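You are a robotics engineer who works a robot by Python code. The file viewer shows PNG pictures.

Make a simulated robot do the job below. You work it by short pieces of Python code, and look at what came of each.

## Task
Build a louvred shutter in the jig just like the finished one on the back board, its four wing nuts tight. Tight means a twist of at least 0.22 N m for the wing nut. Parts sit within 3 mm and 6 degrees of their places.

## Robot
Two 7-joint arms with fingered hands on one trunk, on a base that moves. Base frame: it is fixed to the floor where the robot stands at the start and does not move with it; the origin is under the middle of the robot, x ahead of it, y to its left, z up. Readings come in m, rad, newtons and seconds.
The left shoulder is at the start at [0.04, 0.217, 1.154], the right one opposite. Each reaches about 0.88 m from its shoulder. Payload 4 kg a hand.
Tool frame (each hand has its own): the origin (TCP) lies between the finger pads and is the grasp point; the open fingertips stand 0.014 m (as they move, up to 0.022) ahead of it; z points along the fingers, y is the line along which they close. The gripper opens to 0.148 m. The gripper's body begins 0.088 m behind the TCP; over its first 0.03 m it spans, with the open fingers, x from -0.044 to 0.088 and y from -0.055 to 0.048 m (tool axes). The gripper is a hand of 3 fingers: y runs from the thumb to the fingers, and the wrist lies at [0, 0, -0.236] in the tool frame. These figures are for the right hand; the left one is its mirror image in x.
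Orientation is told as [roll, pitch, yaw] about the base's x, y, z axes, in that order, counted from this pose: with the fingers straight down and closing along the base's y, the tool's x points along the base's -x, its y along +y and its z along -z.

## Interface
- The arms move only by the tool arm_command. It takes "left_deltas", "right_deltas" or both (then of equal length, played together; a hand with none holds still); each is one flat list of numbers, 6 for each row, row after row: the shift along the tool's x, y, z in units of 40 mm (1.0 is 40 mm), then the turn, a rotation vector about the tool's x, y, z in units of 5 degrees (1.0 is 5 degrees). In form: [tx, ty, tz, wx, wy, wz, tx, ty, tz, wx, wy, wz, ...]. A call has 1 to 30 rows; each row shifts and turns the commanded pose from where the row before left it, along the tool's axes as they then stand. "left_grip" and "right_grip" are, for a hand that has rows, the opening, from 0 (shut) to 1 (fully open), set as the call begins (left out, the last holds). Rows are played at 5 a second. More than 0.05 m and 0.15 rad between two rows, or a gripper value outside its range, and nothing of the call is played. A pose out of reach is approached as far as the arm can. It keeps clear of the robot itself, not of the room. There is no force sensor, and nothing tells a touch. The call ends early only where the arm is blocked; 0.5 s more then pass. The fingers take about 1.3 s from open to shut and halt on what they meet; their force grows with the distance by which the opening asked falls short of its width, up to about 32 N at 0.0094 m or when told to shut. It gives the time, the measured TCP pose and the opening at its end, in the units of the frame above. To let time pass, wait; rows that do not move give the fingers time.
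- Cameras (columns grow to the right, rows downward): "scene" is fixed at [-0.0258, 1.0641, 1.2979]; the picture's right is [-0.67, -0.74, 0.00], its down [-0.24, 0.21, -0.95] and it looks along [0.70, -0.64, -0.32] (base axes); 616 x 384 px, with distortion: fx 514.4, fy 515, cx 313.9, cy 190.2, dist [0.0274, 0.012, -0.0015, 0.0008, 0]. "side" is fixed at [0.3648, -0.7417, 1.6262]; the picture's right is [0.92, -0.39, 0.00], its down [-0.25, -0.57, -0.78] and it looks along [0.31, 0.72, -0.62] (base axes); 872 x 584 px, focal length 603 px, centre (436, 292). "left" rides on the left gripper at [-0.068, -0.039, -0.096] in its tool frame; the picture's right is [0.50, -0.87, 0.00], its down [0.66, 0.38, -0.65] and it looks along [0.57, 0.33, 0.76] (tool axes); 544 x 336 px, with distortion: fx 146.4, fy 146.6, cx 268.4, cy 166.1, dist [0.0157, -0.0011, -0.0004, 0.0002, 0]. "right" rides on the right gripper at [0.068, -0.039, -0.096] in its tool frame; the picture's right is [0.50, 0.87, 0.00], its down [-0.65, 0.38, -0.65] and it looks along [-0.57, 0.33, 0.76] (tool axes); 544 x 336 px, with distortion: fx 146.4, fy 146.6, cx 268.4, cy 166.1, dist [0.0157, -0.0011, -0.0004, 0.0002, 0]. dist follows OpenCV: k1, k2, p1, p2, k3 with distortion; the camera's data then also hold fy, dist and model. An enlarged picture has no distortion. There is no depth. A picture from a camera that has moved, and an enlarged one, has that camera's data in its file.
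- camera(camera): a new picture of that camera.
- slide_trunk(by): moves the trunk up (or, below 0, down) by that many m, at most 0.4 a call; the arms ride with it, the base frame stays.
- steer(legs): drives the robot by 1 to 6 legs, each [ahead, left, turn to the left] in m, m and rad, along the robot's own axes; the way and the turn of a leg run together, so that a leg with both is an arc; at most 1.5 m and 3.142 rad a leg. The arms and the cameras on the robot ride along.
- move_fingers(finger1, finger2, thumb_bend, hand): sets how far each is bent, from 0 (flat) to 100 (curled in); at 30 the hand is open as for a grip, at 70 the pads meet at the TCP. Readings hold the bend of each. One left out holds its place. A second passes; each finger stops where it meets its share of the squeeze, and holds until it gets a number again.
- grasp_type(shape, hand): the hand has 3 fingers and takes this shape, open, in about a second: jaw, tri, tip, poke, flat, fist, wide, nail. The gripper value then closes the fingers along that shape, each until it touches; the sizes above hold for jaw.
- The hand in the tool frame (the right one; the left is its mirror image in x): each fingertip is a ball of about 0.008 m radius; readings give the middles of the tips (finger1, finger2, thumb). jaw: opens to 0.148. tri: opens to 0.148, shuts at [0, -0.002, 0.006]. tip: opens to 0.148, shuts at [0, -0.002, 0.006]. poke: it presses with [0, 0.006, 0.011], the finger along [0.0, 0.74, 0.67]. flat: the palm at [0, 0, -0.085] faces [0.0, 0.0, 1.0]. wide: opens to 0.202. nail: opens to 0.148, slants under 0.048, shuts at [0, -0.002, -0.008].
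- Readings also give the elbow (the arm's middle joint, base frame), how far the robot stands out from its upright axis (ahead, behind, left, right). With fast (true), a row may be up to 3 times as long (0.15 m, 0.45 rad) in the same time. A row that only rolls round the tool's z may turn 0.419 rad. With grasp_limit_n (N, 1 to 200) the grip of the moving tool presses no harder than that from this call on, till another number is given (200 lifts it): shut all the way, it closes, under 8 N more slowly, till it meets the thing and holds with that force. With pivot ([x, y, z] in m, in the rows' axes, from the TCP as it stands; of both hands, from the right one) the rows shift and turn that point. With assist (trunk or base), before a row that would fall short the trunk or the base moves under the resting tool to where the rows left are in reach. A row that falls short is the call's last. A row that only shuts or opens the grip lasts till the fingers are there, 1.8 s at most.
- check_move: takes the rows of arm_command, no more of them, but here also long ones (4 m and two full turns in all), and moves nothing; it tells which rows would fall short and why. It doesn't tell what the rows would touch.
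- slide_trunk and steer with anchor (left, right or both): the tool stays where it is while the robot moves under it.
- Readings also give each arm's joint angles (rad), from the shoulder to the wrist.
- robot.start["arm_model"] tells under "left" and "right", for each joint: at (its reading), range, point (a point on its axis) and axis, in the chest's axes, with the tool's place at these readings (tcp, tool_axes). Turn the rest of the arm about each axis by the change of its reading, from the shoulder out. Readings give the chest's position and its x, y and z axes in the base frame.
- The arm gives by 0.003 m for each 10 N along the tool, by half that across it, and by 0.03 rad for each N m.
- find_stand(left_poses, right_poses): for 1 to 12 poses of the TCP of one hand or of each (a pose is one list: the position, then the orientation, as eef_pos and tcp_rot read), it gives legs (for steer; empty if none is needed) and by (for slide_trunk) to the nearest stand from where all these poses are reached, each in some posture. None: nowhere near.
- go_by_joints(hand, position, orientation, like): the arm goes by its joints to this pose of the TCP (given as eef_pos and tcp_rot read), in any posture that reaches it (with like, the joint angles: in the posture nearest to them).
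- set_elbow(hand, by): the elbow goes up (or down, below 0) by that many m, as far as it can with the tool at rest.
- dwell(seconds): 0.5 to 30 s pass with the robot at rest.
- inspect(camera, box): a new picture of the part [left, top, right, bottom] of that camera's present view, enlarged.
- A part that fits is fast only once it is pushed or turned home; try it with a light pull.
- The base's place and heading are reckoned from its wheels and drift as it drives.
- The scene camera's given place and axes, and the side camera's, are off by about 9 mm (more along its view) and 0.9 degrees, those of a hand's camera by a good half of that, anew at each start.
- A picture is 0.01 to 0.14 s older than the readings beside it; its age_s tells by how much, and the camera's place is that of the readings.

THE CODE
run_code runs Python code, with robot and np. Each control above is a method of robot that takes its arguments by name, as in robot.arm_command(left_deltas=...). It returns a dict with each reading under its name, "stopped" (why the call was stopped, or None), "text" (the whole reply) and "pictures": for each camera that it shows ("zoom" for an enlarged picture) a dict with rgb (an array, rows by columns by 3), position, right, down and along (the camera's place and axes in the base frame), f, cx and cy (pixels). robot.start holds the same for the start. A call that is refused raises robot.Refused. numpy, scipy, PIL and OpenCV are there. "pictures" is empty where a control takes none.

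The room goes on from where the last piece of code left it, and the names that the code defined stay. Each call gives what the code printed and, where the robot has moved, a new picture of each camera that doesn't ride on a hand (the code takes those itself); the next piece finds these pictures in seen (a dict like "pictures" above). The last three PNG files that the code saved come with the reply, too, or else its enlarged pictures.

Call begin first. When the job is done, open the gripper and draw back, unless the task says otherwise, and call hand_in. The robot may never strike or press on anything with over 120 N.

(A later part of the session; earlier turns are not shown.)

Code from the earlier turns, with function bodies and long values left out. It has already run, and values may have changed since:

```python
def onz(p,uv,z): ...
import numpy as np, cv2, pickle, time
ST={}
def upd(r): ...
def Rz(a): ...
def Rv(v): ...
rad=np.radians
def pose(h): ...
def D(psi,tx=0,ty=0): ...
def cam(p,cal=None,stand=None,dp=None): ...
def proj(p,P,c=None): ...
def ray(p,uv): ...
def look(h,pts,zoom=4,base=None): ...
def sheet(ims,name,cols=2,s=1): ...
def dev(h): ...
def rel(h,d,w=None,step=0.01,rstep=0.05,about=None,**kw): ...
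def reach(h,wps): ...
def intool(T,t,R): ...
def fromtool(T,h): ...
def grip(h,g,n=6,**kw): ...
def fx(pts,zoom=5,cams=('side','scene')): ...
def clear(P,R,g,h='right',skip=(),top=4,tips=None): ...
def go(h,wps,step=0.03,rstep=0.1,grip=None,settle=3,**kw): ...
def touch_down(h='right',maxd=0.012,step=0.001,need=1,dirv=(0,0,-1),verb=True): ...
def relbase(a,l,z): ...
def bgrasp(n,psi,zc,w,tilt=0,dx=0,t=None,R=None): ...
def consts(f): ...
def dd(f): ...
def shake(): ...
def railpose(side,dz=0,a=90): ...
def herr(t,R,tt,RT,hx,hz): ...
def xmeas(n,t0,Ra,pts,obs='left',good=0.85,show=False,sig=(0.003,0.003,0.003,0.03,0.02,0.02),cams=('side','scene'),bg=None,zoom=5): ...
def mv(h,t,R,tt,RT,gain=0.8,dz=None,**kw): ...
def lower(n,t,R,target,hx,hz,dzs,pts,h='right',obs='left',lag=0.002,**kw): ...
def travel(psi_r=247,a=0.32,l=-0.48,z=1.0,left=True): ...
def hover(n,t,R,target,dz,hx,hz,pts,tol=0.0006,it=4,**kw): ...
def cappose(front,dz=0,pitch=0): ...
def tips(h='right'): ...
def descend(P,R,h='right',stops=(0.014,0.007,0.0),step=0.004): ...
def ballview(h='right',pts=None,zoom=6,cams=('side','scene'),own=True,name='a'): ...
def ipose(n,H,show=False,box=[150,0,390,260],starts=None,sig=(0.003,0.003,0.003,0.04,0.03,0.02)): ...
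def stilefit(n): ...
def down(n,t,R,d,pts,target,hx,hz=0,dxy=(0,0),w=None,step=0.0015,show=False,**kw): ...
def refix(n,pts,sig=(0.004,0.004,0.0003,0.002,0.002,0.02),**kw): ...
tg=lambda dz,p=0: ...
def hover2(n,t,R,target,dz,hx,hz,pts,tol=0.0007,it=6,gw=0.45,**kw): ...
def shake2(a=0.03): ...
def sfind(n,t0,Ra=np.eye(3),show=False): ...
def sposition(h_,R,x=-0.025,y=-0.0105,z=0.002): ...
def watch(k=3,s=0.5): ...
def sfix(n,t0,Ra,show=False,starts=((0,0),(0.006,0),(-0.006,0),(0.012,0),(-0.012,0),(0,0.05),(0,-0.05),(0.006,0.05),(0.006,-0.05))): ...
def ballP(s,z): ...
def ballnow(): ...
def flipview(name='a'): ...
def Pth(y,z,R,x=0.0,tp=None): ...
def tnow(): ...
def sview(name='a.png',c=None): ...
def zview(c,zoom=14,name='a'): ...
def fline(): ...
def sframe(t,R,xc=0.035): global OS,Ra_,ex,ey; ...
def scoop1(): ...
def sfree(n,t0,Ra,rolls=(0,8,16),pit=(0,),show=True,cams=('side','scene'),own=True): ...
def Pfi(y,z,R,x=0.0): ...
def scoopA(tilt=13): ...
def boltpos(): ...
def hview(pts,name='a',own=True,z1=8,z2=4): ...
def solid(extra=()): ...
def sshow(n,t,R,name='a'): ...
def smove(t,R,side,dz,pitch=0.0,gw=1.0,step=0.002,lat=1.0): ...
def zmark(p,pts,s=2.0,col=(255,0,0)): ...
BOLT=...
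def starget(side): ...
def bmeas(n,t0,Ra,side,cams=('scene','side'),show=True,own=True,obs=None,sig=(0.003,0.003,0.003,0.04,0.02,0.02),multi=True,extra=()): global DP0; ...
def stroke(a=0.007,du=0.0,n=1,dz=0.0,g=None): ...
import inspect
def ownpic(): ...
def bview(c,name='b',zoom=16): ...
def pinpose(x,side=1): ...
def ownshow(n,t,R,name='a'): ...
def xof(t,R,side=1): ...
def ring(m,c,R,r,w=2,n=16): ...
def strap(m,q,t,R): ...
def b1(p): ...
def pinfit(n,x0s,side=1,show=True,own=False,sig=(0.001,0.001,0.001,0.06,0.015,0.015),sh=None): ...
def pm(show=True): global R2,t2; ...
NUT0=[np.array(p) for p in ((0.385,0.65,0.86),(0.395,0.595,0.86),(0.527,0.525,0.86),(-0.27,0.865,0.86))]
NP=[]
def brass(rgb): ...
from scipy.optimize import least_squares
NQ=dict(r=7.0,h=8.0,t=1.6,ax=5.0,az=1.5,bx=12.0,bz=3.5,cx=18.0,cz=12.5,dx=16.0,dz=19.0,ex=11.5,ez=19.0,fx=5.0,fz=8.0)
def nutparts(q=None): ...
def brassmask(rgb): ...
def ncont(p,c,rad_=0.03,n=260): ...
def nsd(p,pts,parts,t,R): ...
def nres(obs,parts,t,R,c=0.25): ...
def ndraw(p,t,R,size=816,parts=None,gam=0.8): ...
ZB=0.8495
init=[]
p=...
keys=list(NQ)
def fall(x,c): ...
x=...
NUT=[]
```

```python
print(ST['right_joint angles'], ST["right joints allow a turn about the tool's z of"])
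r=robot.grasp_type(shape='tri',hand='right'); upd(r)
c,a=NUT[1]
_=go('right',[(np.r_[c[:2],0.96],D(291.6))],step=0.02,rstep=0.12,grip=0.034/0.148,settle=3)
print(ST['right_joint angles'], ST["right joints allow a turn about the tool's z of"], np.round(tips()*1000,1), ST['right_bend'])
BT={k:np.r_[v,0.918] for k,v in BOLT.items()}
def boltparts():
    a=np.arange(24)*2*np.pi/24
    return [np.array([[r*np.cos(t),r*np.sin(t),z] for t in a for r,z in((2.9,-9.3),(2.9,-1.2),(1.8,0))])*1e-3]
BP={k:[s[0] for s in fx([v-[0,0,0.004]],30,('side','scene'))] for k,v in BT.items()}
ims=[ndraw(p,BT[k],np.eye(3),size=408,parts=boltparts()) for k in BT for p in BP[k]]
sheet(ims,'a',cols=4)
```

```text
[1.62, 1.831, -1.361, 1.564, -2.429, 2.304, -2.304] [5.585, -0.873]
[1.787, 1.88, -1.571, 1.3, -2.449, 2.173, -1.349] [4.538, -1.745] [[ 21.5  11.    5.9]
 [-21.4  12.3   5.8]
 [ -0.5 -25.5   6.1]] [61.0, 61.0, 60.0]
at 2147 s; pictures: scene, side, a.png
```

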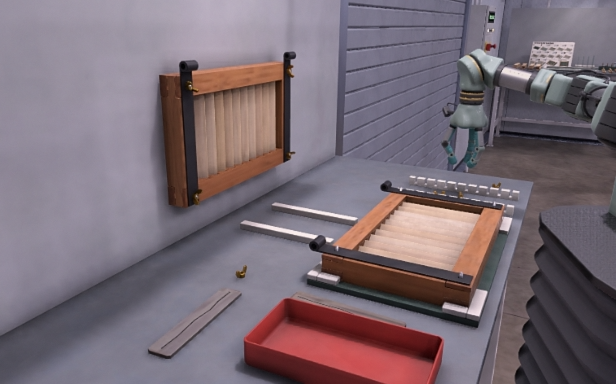

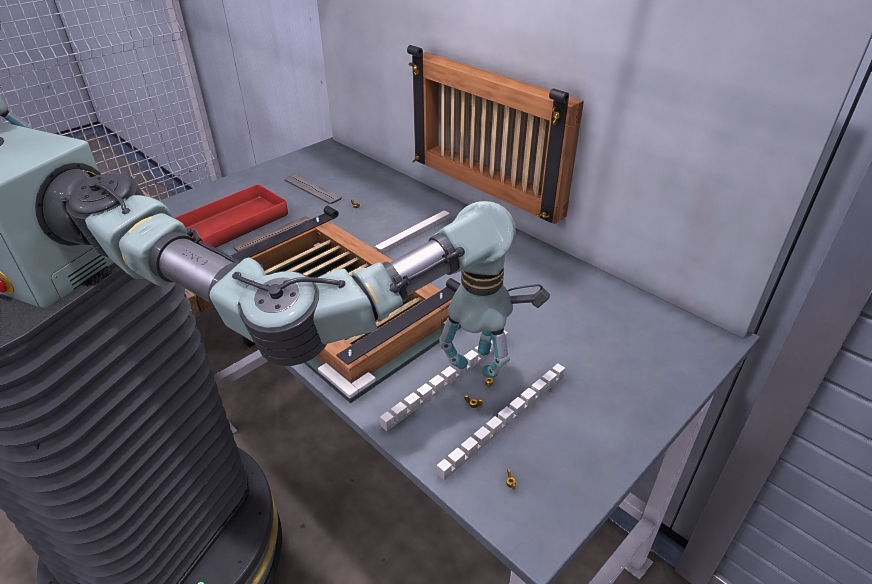

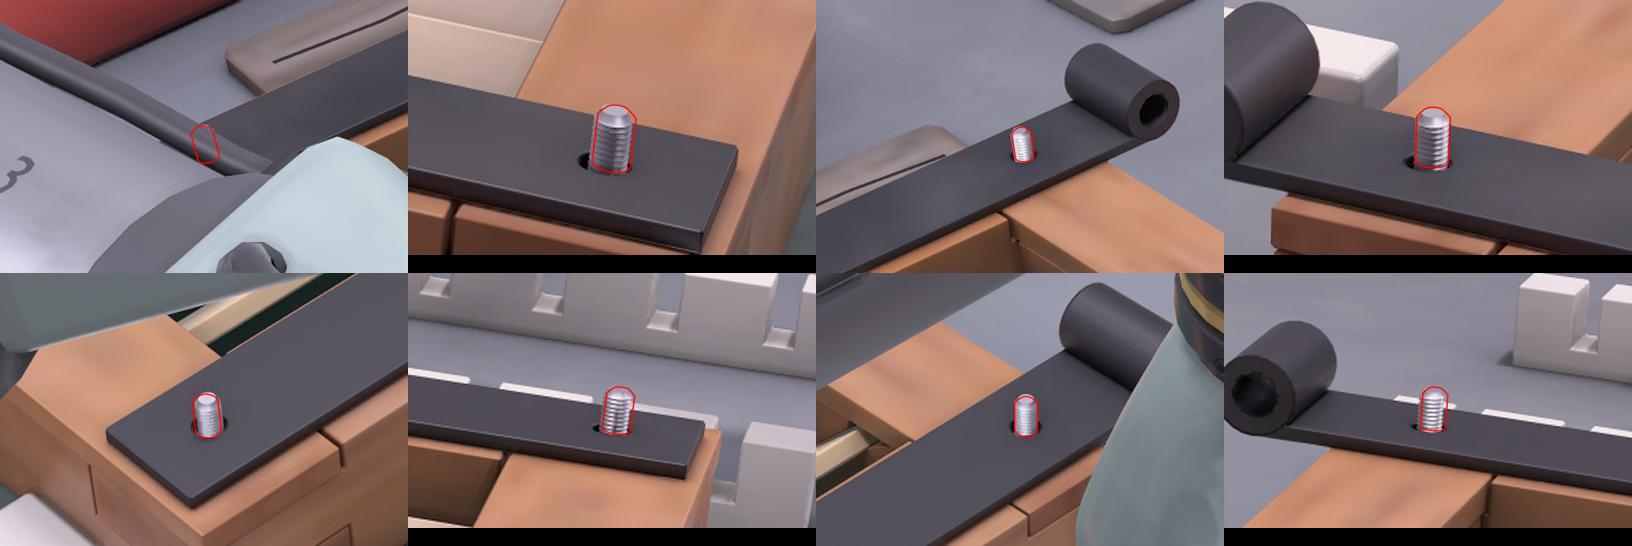

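```python
def crop(p,c,half=0.012,size=400):
    uv=proj(p,[c])[0]; s=p['f']/np.linalg.norm(cam(p)[0]-c); k=size/(2*half*s)
    A=np.array([[k,0,size/2-k*uv[0]],[0,k,size/2-k*uv[1]]])
    im=cv2.warpAffine(np.clip(255*(p['rgb']/255.)**0.8,0,255).astype(np.uint8),A,(size,size),flags=cv2.INTER_CUBIC)
    return im,A
def cdraw(p,c,items,half=0.012,size=400):
    im,A=crop(p,c,half,size)
    for parts,t,R,col in items:
        for P in parts:
            uv=proj(p,P@R.T+t)@A[:,:2].T+A[:,2]; h=cv2.convexHull(uv.astype(np.float32))
            cv2.polylines(im,[np.round(h*16).astype(np.int32)],True,col,1,cv2.LINE_AA,4)
    return im
def bshow():
    top=[boltparts()[0][2::3]]
    sheet([cdraw(p,BT[k]-[0,0,0.004],[(boltparts()+top,BT[k],np.eye(3),(255,0,0))],half=0.010) for k in BT for p in BP[k]],'a',cols=4)
bshow()
for k in BT:
    for p in BP[k]: print(k,p['cam'],np.round(cam(p)[1].T,2).tolist())
```

```text
(-1, 0) side [[0.7, 0.71, -0.0], [0.44, -0.44, -0.79], [-0.56, 0.55, -0.62]]
(-1, 0) scene [[0.44, -0.9, 0.02], [-0.27, -0.15, -0.95], [0.86, 0.41, -0.31]]
(-1, 1) side [[0.7, 0.71, -0.0], [0.44, -0.44, -0.79], [-0.56, 0.55, -0.62]]
(-1, 1) scene [[0.44, -0.9, 0.02], [-0.27, -0.15, -0.95], [0.86, 0.41, -0.31]]
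(1, 0) side [[0.7, 0.71, -0.0], [0.44, -0.44, -0.79], [-0.56, 0.55, -0.62]]
(1, 0) scene [[0.44, -0.9, 0.02], [-0.27, -0.15, -0.95], [0.86, 0.41, -0.31]]
(1, 1) side [[0.7, 0.71, -0.0], [0.44, -0.44, -0.79], [-0.56, 0.55, -0.62]]
(1, 1) scene [[0.44, -0.9, 0.02], [-0.27, -0.15, -0.95], [0.86, 0.41, -0.31]]
at 2147 s; pictures: a.png
```

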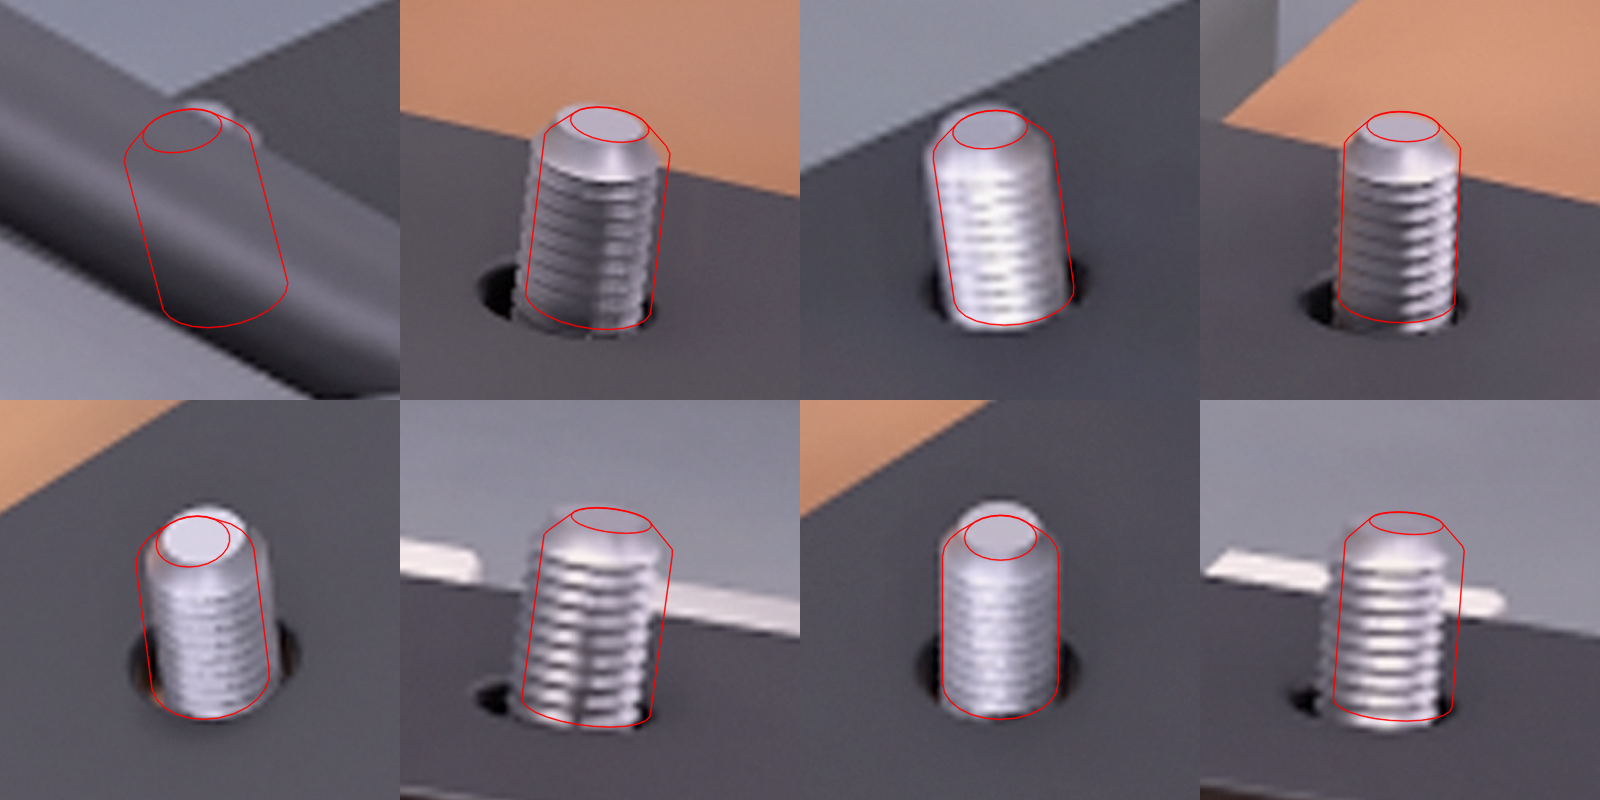

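```python
picks={(-1,0):[(197,122),(200,121)],(-1,1):[(181,126),(198,127)],(1,0):[(203,131),(198,120)],(1,1):[(200,128),(188,123)]}
def tri2(ps,uvs):
    A_=np.zeros((3,3)); b_=np.zeros(3)
    for p,uv in zip(ps,uvs):
        o,v=ray(p,uv); v=np.ravel(v)/np.linalg.norm(v); Mx=np.eye(3)-np.outer(v,v); A_+=Mx; b_+=Mx@np.ravel(o)
    return np.linalg.solve(A_,b_)
BTn={}
for k in BT:
    uvs=[]
    for p,q in zip(BP[k],picks[k]):
        _,A=crop(p,BT[k]-[0,0,0.004],0.010); uvs.append(np.linalg.solve(A[:,:2],np.array(q)-A[:,2]))
    BTn[k]=tri2(BP[k],uvs); print(k,np.round(BTn[k],4))
BT=BTn
c,a=NUT[1]
Rg=D(np.degrees(a)%180+270)
Pg=np.r_[c[:2],ZB+0.0145]+Rg@[0,0.0013,0]
_=go('right',[(Pg+[0,0,0.025],Rg)],step=0.012,rstep=0.1,settle=3)
rel('right',Pg+[0,0,0.025]-pose('right')[0],step=0.003,settle=3)
def nview(c,name='a',nut=None,zoom=14,half=0.035,size=520,cams=('side','scene'),own=True):
    ps=[s[0] for s in fx([c],zoom,cams)] if cams else []
    if own: ps+=look('right',[c],zoom=4)
    P,R=pose('right'); ims=[]
    for p in ps:
        im,A=crop(p,c,half,size)
        if nut is not None: im=cdraw(p,c,[(nutparts(),nut[0],nut[1],(255,0,0))],half,size)
        for q in tips()@R.T+P:
            uv=proj(p,[q])[0]@A[:,:2].T+A[:,2]; rr=0.008*p['f']/np.linalg.norm(cam(p)[0]-q)*A[0,0]
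            cv2.circle(im,(int(uv[0]*16),int(uv[1]*16)),int(rr*16),(255,255,0),1,cv2.LINE_AA,4)
        ims.append(im)
    sheet(ims,name,cols=3); return ps
_=nview(c+[0,0,0.022],nut=(c,Rz(a)),half=0.045,zoom=10)
print(pose('right')[0]-Pg, dev('right'))
```

```text
(-1, 0) [-0.1981  0.4903  0.9181]
(-1, 1) [-0.1985  0.7106  0.9181]
(1, 0) [0.1977 0.4904 0.918 ]
(1, 1) [0.1978 0.7108 0.918 ]
[0.0005 0.0007 0.0257] (array([ 0.6, -0.7,  0.2]), array([ 0.6,  1.3, -0.7]))
at 2150 s; pictures: scene, side, a.png
```

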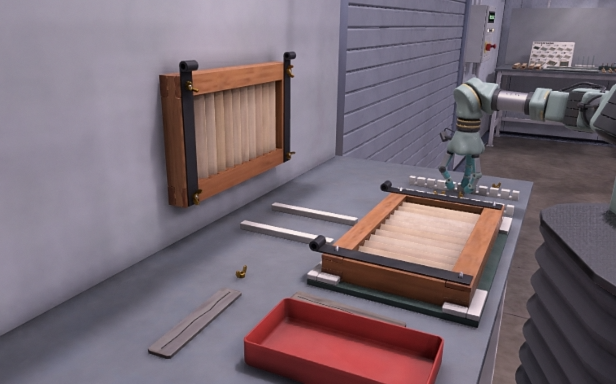

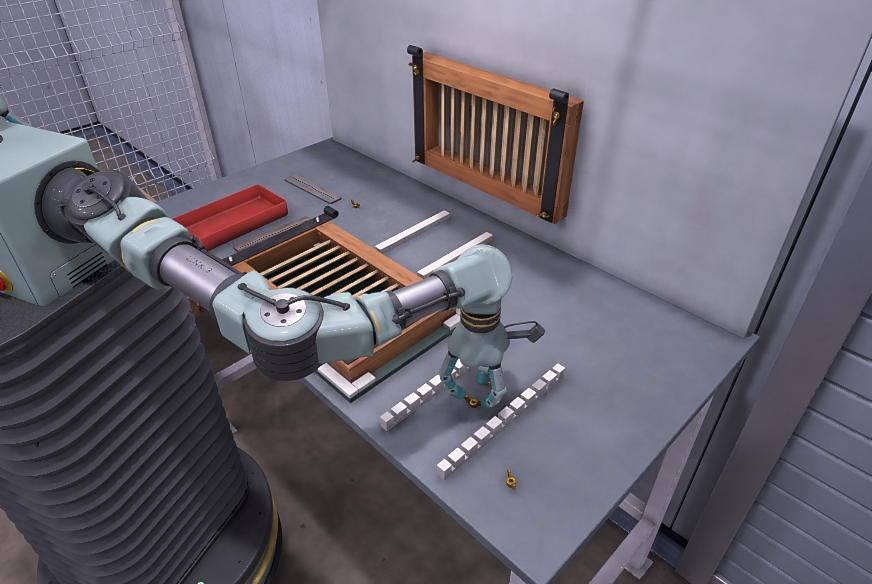

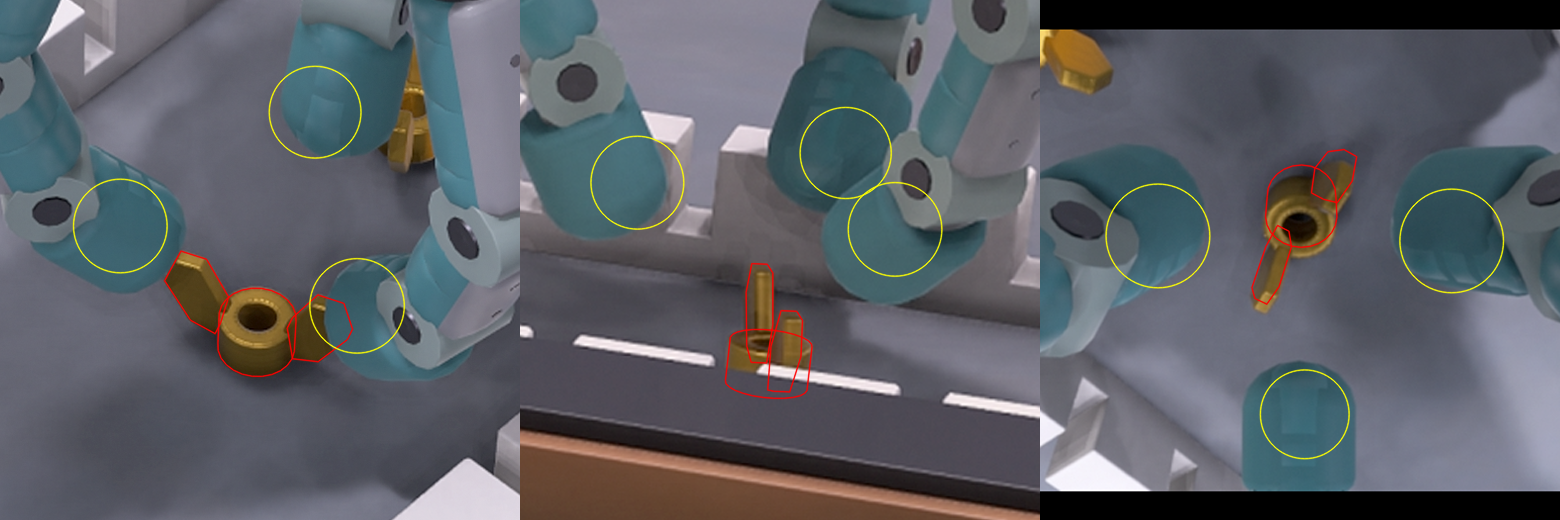

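```python
_=grip('right',0.041/0.148,4)
rel('right',[0,0,-0.019],step=0.004,settle=3)
hit,d=touch_down(h='right',maxd=0.009,step=0.001,need=1) if 'h' in inspect.signature(touch_down).parameters else None
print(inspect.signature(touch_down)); print(pose('right')[0]-Pg)
def nfit(ps,t0,R0_,free=(1,1,1,1,1,1),sig=(3,3,3,6,6,10),ws=None,rad_=0.024,verb=True,cs=(1.5,0.6,0.25)):
    c=t0+R0_@[0,0,0.008]
    ob=[(p,)+ncont(p,c,rad_)+((ws[i] if ws else 1),) for i,p in enumerate(ps)]
    parts=nutparts(); fr=np.array(free,bool); sg=np.array(sig,float)
    def un(x):
        y=np.zeros(6); y[fr]=x; return t0+y[:3]*1e-3, Rv(np.radians(y[3:]))@R0_, y
    def f(x,c):
        t,R,y=un(x); return np.r_[nres(ob,parts,t,R,c),y/sg]
    x=np.zeros(fr.sum())
    for c in cs: r=least_squares(f,x,args=(c,),max_nfev=25,diff_step=None,x_scale=1.0,jac=lambda x,c:np.array([(f(x+e,c)-f(x-e,c))/0.04 for e in np.eye(len(x))*0.02]).T); x=r.x
    t,R,y=un(x); q=[]
    for p,k,s,w in ob:
        if len(k): d=nsd(p,k,parts,t,R)/s*1000; q.append((p['cam'],len(k),round(float((abs(d)<0.3).mean()),2),round(float((d>0.5).mean()),2)))
    if verb: print('  nut',np.round(t,4),'shift',np.round(y,1),q)
    return t,R,r.cost
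ps=nview(c+[0,0,0.008],nut=(c,Rz(a)),half=0.04,zoom=10)
t_,R_,_=nfit(ps[2:],c,Rz(a),free=(1,1,0,0,0,1))
print(np.round(intool(pose('right'),t_,R_)[0]*1000,1))
```

```text
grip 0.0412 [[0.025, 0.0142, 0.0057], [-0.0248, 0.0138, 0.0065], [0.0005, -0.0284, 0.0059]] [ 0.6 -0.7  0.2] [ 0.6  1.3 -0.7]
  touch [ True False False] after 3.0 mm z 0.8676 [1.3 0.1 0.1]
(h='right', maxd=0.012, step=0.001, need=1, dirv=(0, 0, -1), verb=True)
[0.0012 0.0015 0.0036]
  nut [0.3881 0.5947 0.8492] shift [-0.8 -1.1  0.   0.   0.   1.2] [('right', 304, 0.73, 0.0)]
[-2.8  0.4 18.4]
at 2155 s; pictures: scene, side, a.png
```

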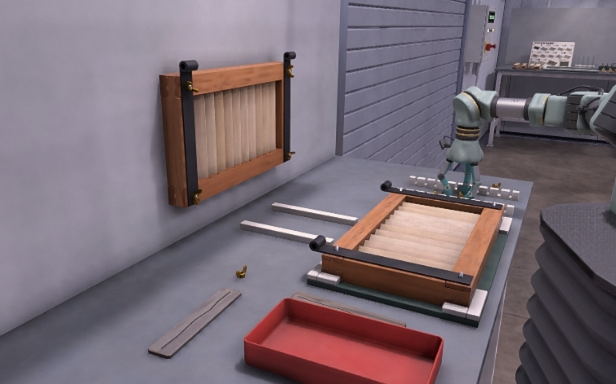

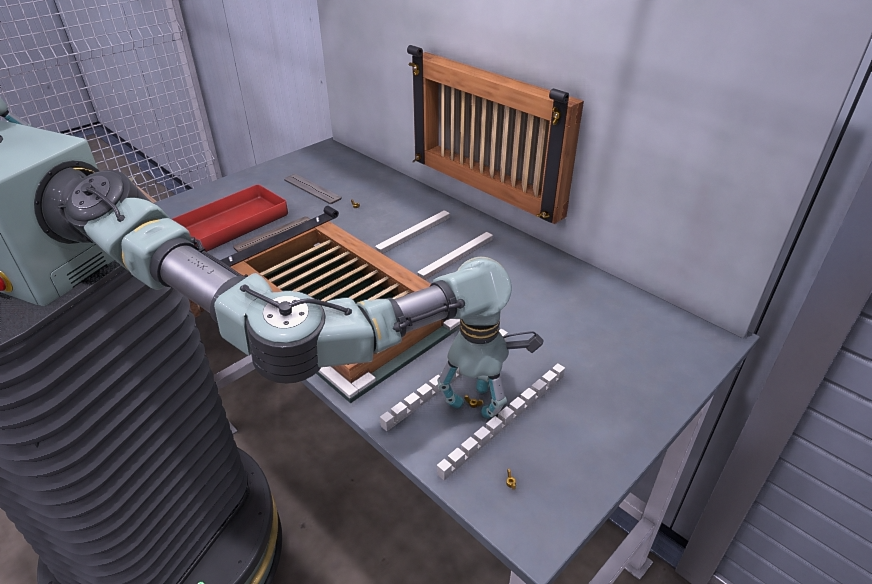

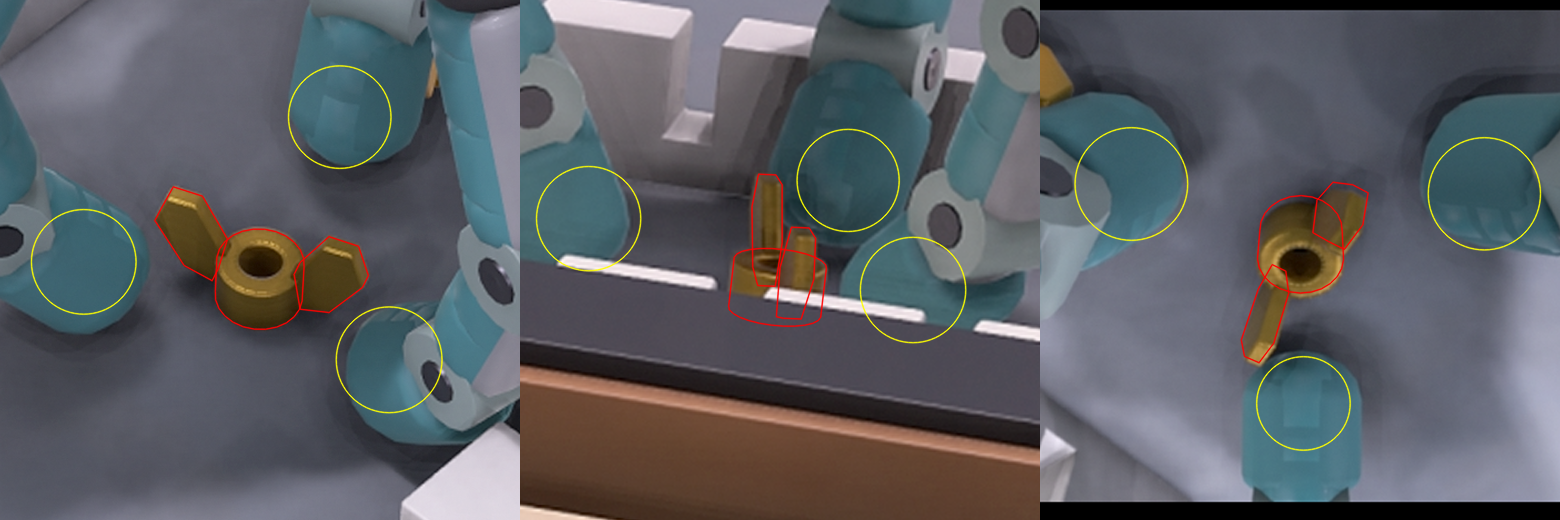

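```python
P,R=pose('right')
rel('right',R@[-0.002,0.001,0]+[0,0,0.001],step=0.002,settle=2)
_=grip('right',0.034/0.148,4)
hit,d=touch_down(h='right',maxd=0.008,step=0.001,need=2)
print(pose('right')[0]-Pg)
ps=nview(c+[0,0,0.008],nut=(c,Rz(a)),half=0.04,zoom=10)
t_,R_,_=nfit(ps[2:],c,Rz(a),free=(1,1,0,0,0,1))
print(np.round(intool(pose('right'),t_,R_)[0]*1000,1))
t_,R_,_=nfit(ps[2:],c,Rz(a),free=(1,1,1,0,0,1))
print(np.round(intool(pose('right'),t_,R_)[0]*1000,1))
_=nfit(ps[:2],c,Rz(a),free=(1,1,0,0,0,1))
```

```text
grip 0.0333 [[0.0212, 0.0135, 0.0067], [-0.0209, 0.0137, 0.0069], [0.0, -0.0254, 0.0059]] [ 0.6  1.3 -1.7] [ 0.6  1.3 -0.7]
  touch [ True  True False] after 5.0 mm z 0.8646 [0.1 0.4 1.1]
[-0.0015  0.0001  0.0006]
  nut [0.388  0.5938 0.8492] shift [-0.9 -2.   0.   0.   0.   1. ] [('right', 312, 0.75, 0.0)]
[-0.2  0.9 15.4]
  nut [0.3877 0.5933 0.8484] shift [-1.2 -2.4 -0.8  0.   0.   0.9] [('right', 312, 0.8, 0.0)]
[-0.7  1.2 16.2]
  nut [0.3889 0.5958 0.8492] shift [-0. -0.  0.  0.  0.  0.] [('side', 490, 0.94, 0.0), ('scene', 255, 0.3, 0.0)]
at 2161 s; pictures: scene, side, a.png
```

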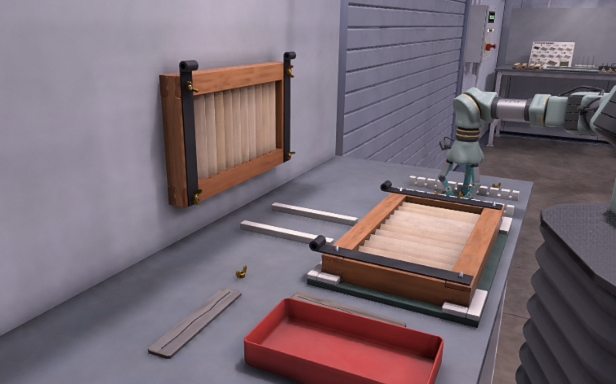

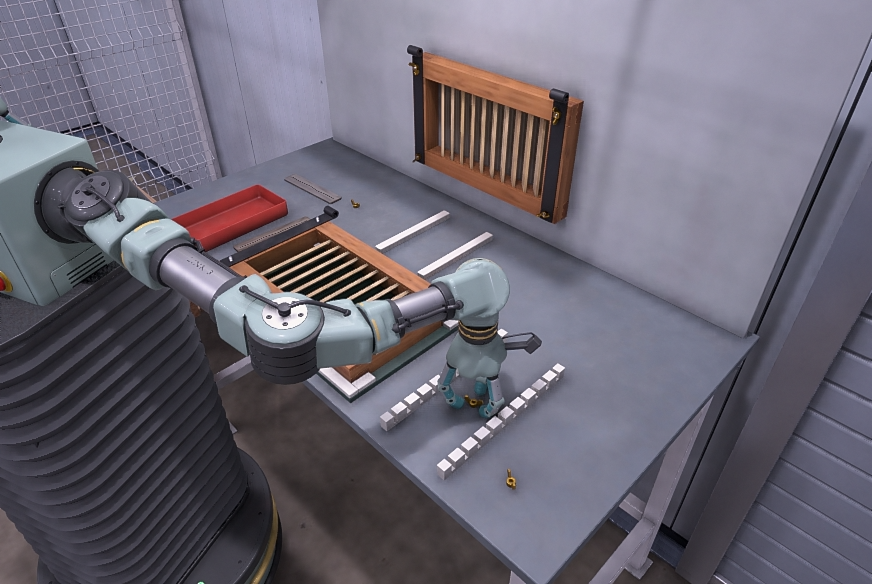

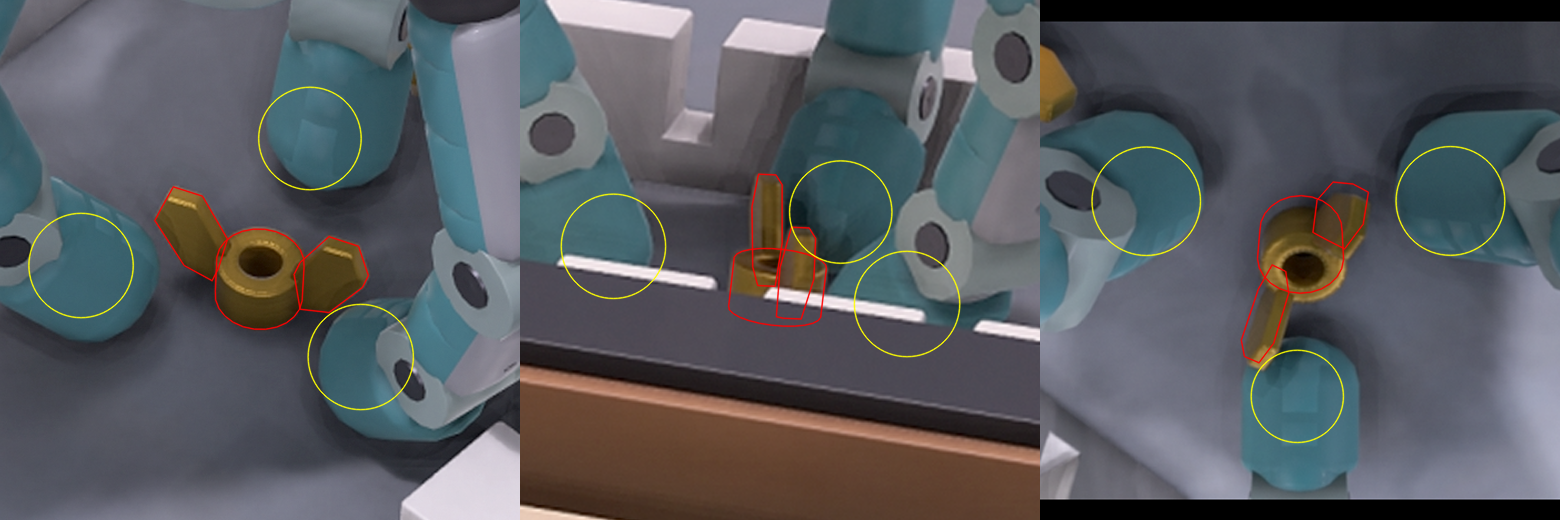

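```python
P,R=pose('right')
rel('right',R@[-0.0004,0.0022,0]+[0,0,0.0008],step=0.002,settle=3)
_=grip('right',0.0,10,grasp_limit_n=5)
ps=nview(c+[0,0,0.008],nut=(c,Rz(a)),half=0.03,zoom=12)
tn,Rn,_=nfit(ps[:2],c,Rz(a))
t_,R_,_=nfit(ps[2:],tn+[-0.001,-0.002,-0.0005],Rn)
print(np.round(intool(pose('right'),t_,R_)[0]*1000,1))
```

```text
grip 0.0097 [[0.0089, 0.0048, 0.0058], [-0.0114, 0.0066, 0.0057], [-0.0002, -0.0131, 0.0062]] [1.1 0.3 0.6] [ 1.5  1.7 -0.7]
  nut [0.3871 0.5951 0.8493] shift [-1.8 -0.6  0.1 -2.3 -1.9  5.3] [('side', 287, 0.31, 0.0), ('scene', 245, 0.49, 0.0)]
  nut [0.3856 0.5921 0.8479] shift [-0.5 -1.  -0.9  0.5  1.5  0. ] [('right', 348, 0.35, 0.0)]
[-3.5 -1.1 17.1]
at 2164 s; pictures: scene, side, a.png
```

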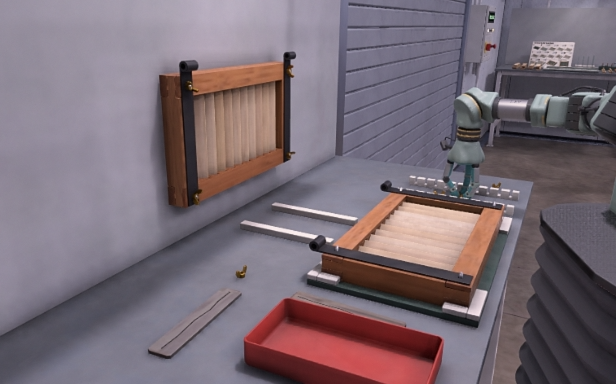

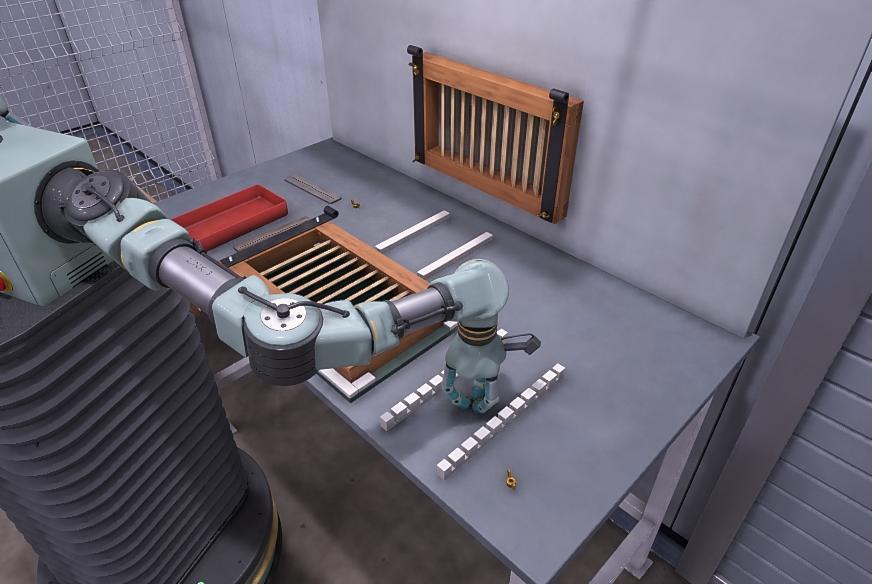

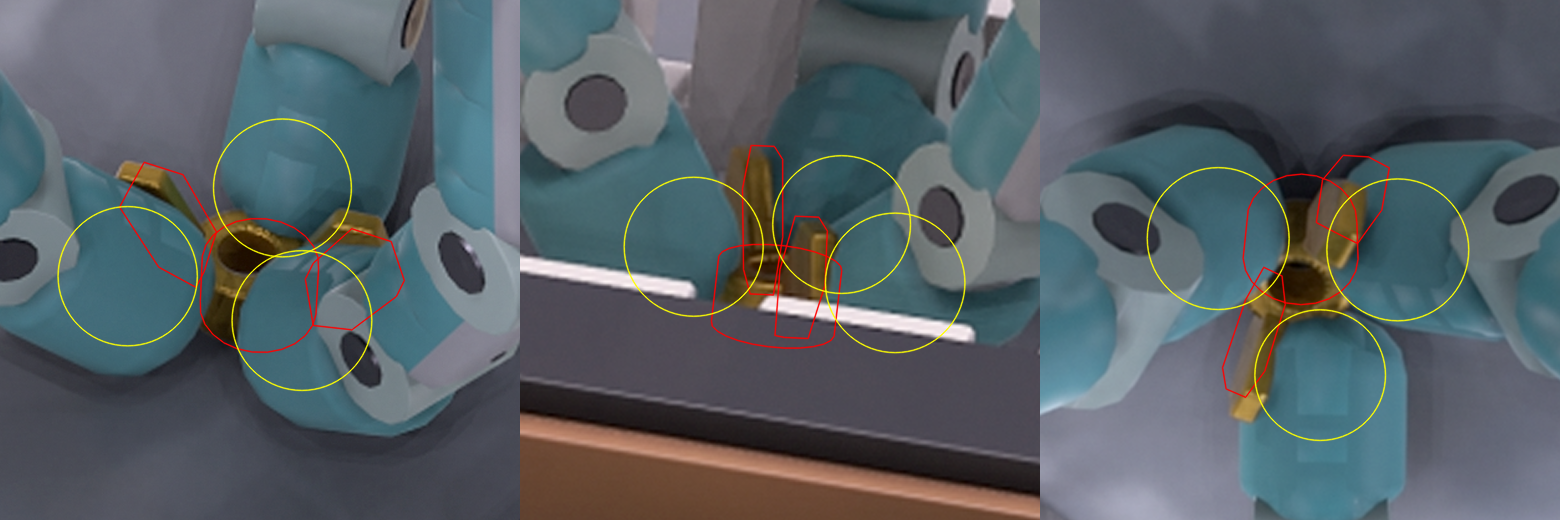

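```python
P0,R0n=pose('right')
rel('right',[0,0,0.032],step=0.006,settle=3)
print(np.round(tips()*1000,1), ST['right_opening'])
tn=tn+pose('right')[0]-P0
ps=nview(tn+[0,0,0.008],nut=None,half=0.026,zoom=14)
```

```text
[[ 6.7  5.2  5.5]
 [-6.8  3.2  4.1]
 [-0.2 -9.9  5.5]] 0.007
at 2166 s; pictures: scene, side, a.png
```

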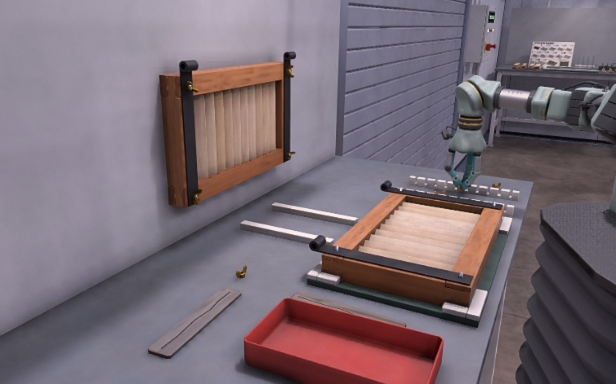

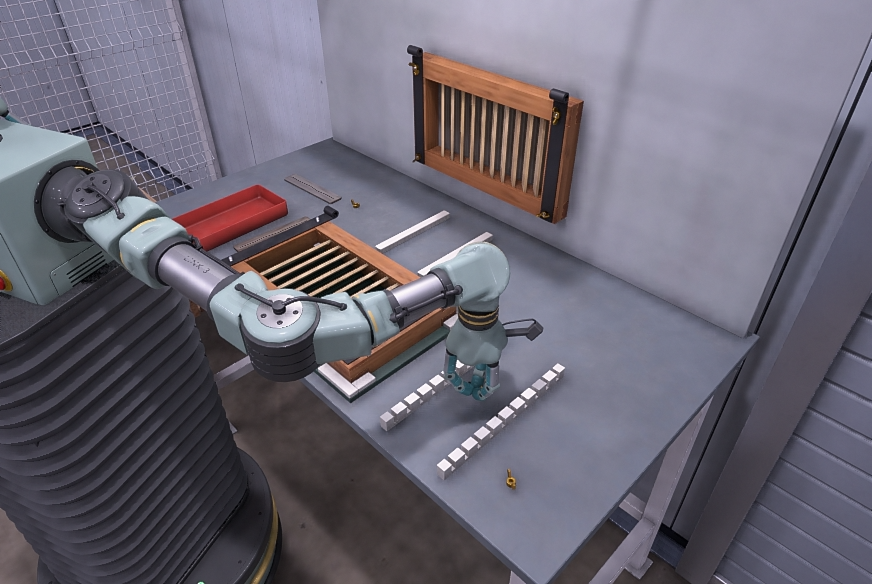

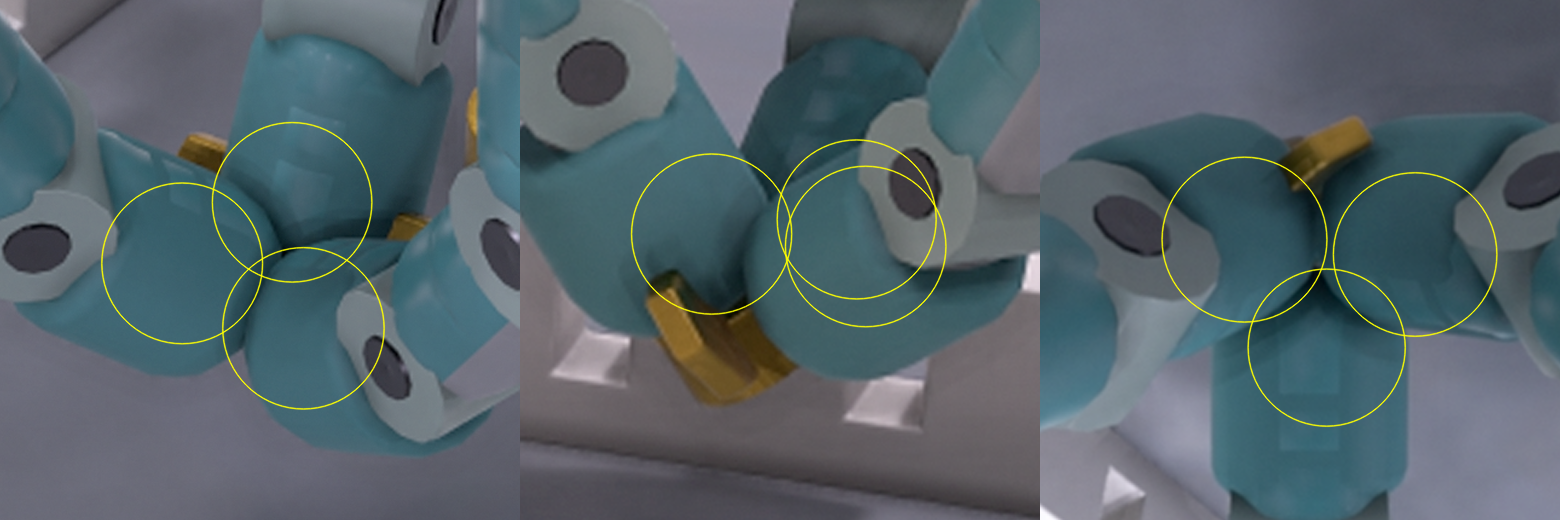

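```python
def tealmask(rgb):
    f=cv2.GaussianBlur(rgb.astype(np.float32),(0,0),0.8); r,g,b=f[...,0],f[...,1],f[...,2]; s=r+g+b+30
    return ((g-r)/s>0.035)
def ncont2(p,c,rad_=0.026,n=260):
    k,s=ncont(p,c,rad_,n)
    if len(k)==0: return k,s,np.zeros(0,bool)
    d=max(3,int(0.0006*s)); tm=cv2.dilate(tealmask(p['rgb']).astype(np.uint8),np.ones((2*d+1,2*d+1),np.uint8))
    return k,s,tm[k[:,1].astype(int),k[:,0].astype(int)]>0
def nres2(obs,parts,t,R,c=0.25):
    rs=[]
    for p,k,s,amb,w in obs:
        if len(k)==0: continue
        d=nsd(p,k,parts,t,R)/s*1000
        cc=np.where(d>0,4*c,np.where(amb,0.35*c,c))
        rs.append(w*np.sign(d)*cc*np.sqrt(np.log1p((d/cc)**2))/0.15*np.sqrt(20/max(len(k),150)))
    return np.concatenate(rs)
def nfit(ps,t0,R0_,free=(1,1,1,1,1,1),sig=(3,3,3,6,6,10),ws=None,rad_=0.024,verb=True,cs=(1.5,0.6,0.25),off=None):
    c0=t0+R0_@[0,0,0.008]
    ob=[(p,)+ncont2(p,c0,rad_)+((ws[i] if ws else 1),) for i,p in enumerate(ps)]
    parts=nutparts(); fr=np.array(free,bool); sg=np.array(sig,float)
    def un(x):
        y=np.zeros(6); y[fr]=x[:fr.sum()]; R=Rv(np.radians(y[3:]))@R0_; return c0+y[:3]*1e-3-R@[0,0,0.008],R,y
    no=3 if off is not None else 0
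    def f(x,c):
        t,R,y=un(x)
        if not no: return np.r_[nres2(ob,parts,t,R,c),y/sg]
        o=x[-3:]; a_=[b for b in ob if b[0]['cam'] in('side','scene') and len(b[1])]; b_=[b for b in ob if b[0]['cam'] not in('side','scene') and len(b[1])]
        return np.r_[nres2(a_,parts,t,R,c) if a_ else [],nres2(b_,parts,t+off+o*1e-3,R,c) if b_ else [],y/sg,o/1.0]
    x=np.zeros(fr.sum()+no)
    for c in cs: r=least_squares(f,x,args=(c,),max_nfev=20,jac=lambda x,c:np.array([(f(x+e,c)-f(x-e,c))/0.06 for e in np.eye(len(x))*0.03]).T); x=r.x
    t,R,y=un(x); q=[]; o=(off+x[-3:]*1e-3) if no else np.zeros(3)
    for p,k,s,amb,w in ob:
        if len(k): d=nsd(p,k,parts,t+(o if p['cam'] not in('side','scene') else 0),R)/s*1000; q.append((p['cam'],len(k),round(float((abs(d)<0.3).mean()),2),round(float((d>0.5).mean()),2)))
    globals()['NOFF']=o
    if verb: print('  nut',np.round(t,4),'axis',np.round(np.degrees(R[:2,2]),1),'hd',round(np.degrees(np.arctan2(R[1,0],R[0,0]))%180,1),'off',np.round(o*1000,1),'cost',round(r.cost,1),q)
    return t,R,r.cost
def nshow(ps,t,R,name='a',half=0.026,size=520,off=None):
    o=NOFF if off is None else off
    sheet([cdraw(p,t+R@[0,0,0.008],[(nutparts(),t+(o if p['cam'] not in('side','scene') else 0),R,(255,0,0))],half,size) for p in ps],name,cols=3)
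P,R=pose('right'); res=[]
for ro in (20,35,50):
    Rt=Rv(Rn[:,0]*rad(-ro))@Rn
    cc=tn+[0,0,0.008-0.005]
    res.append(nfit(ps,cc-Rt@[0,0,0.008],Rt,sig=(5,5,5,15,15,15),off=np.array([-0.001,-0.002,-0.0005])))
res.sort(key=lambda r:r[2]); tn,Rn,_=nfit(ps,res[0][0],res[0][1],off=np.array([-0.001,-0.002,-0.0005]))
nshow(ps,tn,Rn)
```

```text
nut [0.3894 0.5953 0.8775] axis [-13.   33.7] hd 9.3 off [-1.8 -2.1 -0.2] cost 37.0 [('side', 173, 0.47, 0.0), ('scene', 195, 0.51, 0.0), ('right', 91, 0.43, 0.0)]
  nut [0.3875 0.5947 0.8777] axis [-7.3 34.8] hd 35.1 off [ 0.3 -7.9  1.9] cost 83.6 [('side', 173, 0.31, 0.01), ('scene', 195, 0.46, 0.0), ('right', 91, 0.36, 0.0)]
  nut [0.3894 0.5953 0.8775] axis [-13.   33.8] hd 9.4 off [-1.8 -2.1 -0.2] cost 36.8 [('side', 173, 0.47, 0.0), ('scene', 195, 0.51, 0.0), ('right', 91, 0.43, 0.0)]
  nut [0.391  0.6017 0.8801] axis [-34.9  28.4] hd 33.3 off [ 4.4 -9.9  1.2] cost 549.1 [('side', 292, 0.16, 0.27), ('scene', 195, 0.04, 0.37), ('right', 91, 0.26, 0.0)]
at 2166 s; pictures: a.png
```

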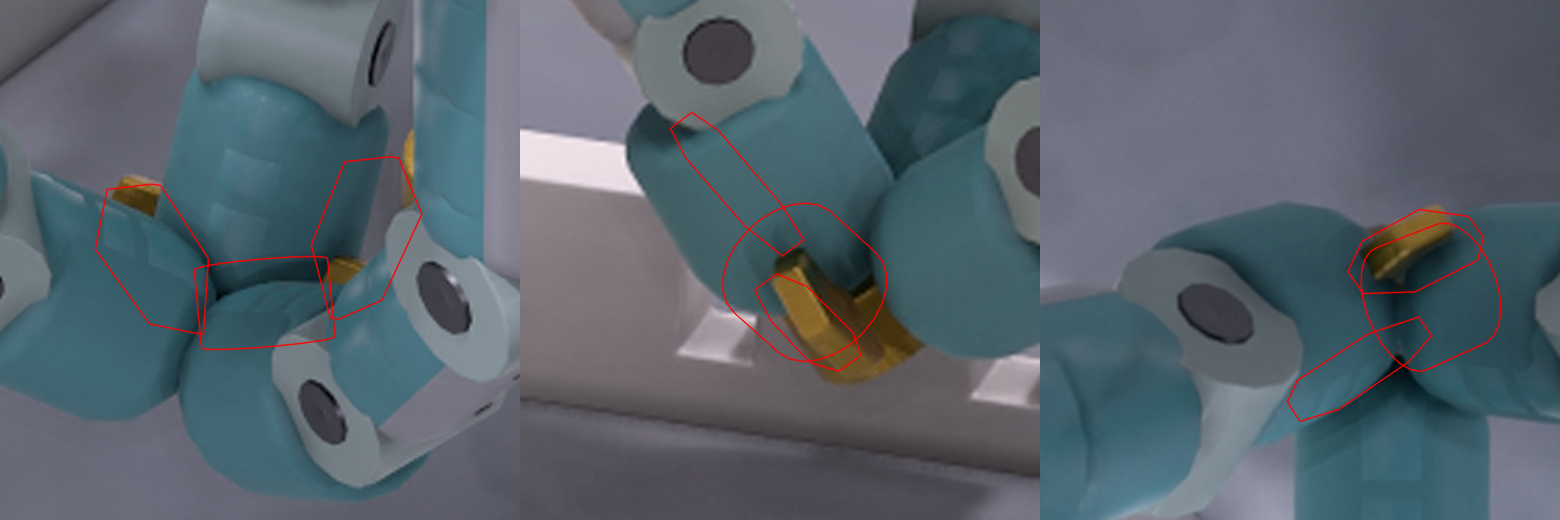

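```python
tn,Rn,_=res[0]
def nlow(t,R): return min((P@R.T+t)[:,2].min() for P in nutparts())
Hn=intool(pose('right'),tn,Rn)
rel('right',[0,0,-(nlow(tn,Rn)-ZB-0.006)],step=0.004,settle=1)
tn,Rn=fromtool(pose('right'),Hn)
ax=np.cross(Rn[:,2],[0,0,1]); ax/=np.linalg.norm(ax)
rel('right',[0,0,0],w=ax*rad(20),about=tn,step=0.003,rstep=0.04,settle=3)
tn,Rn=fromtool(pose('right'),Hn); print(np.round(tips()*1000,1),nlow(tn,Rn)-ZB)
ps=nview(tn+[0,0,0.008],nut=(tn,Rn),half=0.04,zoom=10)
```

```text
[[ 6.7  5.2  5.5]
 [-6.8  3.2  4.1]
 [-0.2 -9.9  5.5]] 0.007512350521065803
at 2170 s; pictures: scene, side, a.png
```

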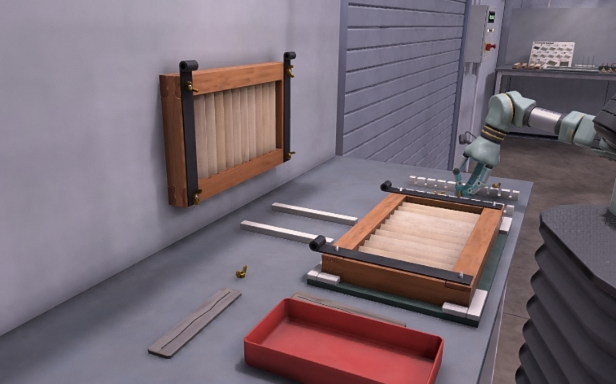

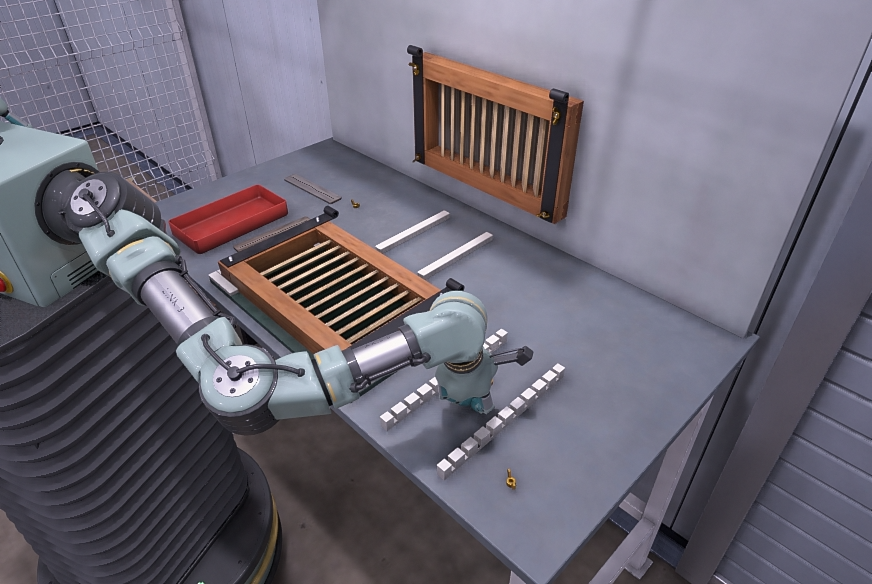

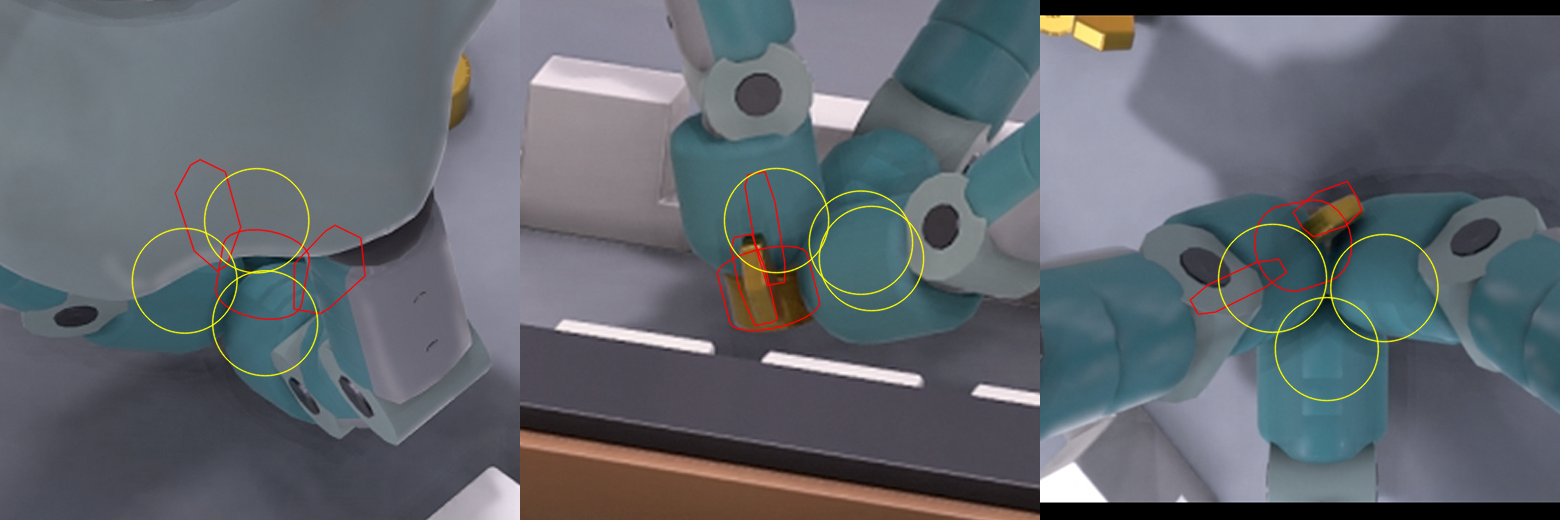

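```python
rel('right',[0,0,-0.004],step=0.002,settle=2)
hit,d=touch_down(h='right',maxd=0.006,step=0.001,need=1)
tn,Rn=fromtool(pose('right'),Hn); print(nlow(tn,Rn)-ZB)
ps=nview(tn+[0,0,0.008],nut=(tn,Rn),half=0.04,zoom=10)
```

```text
touch [False False  True] after 5.0 mm z 0.867 [ 0.6  0.7 -0.4]
-0.0010876494789341384
at 2175 s; pictures: scene, side, a.png
```

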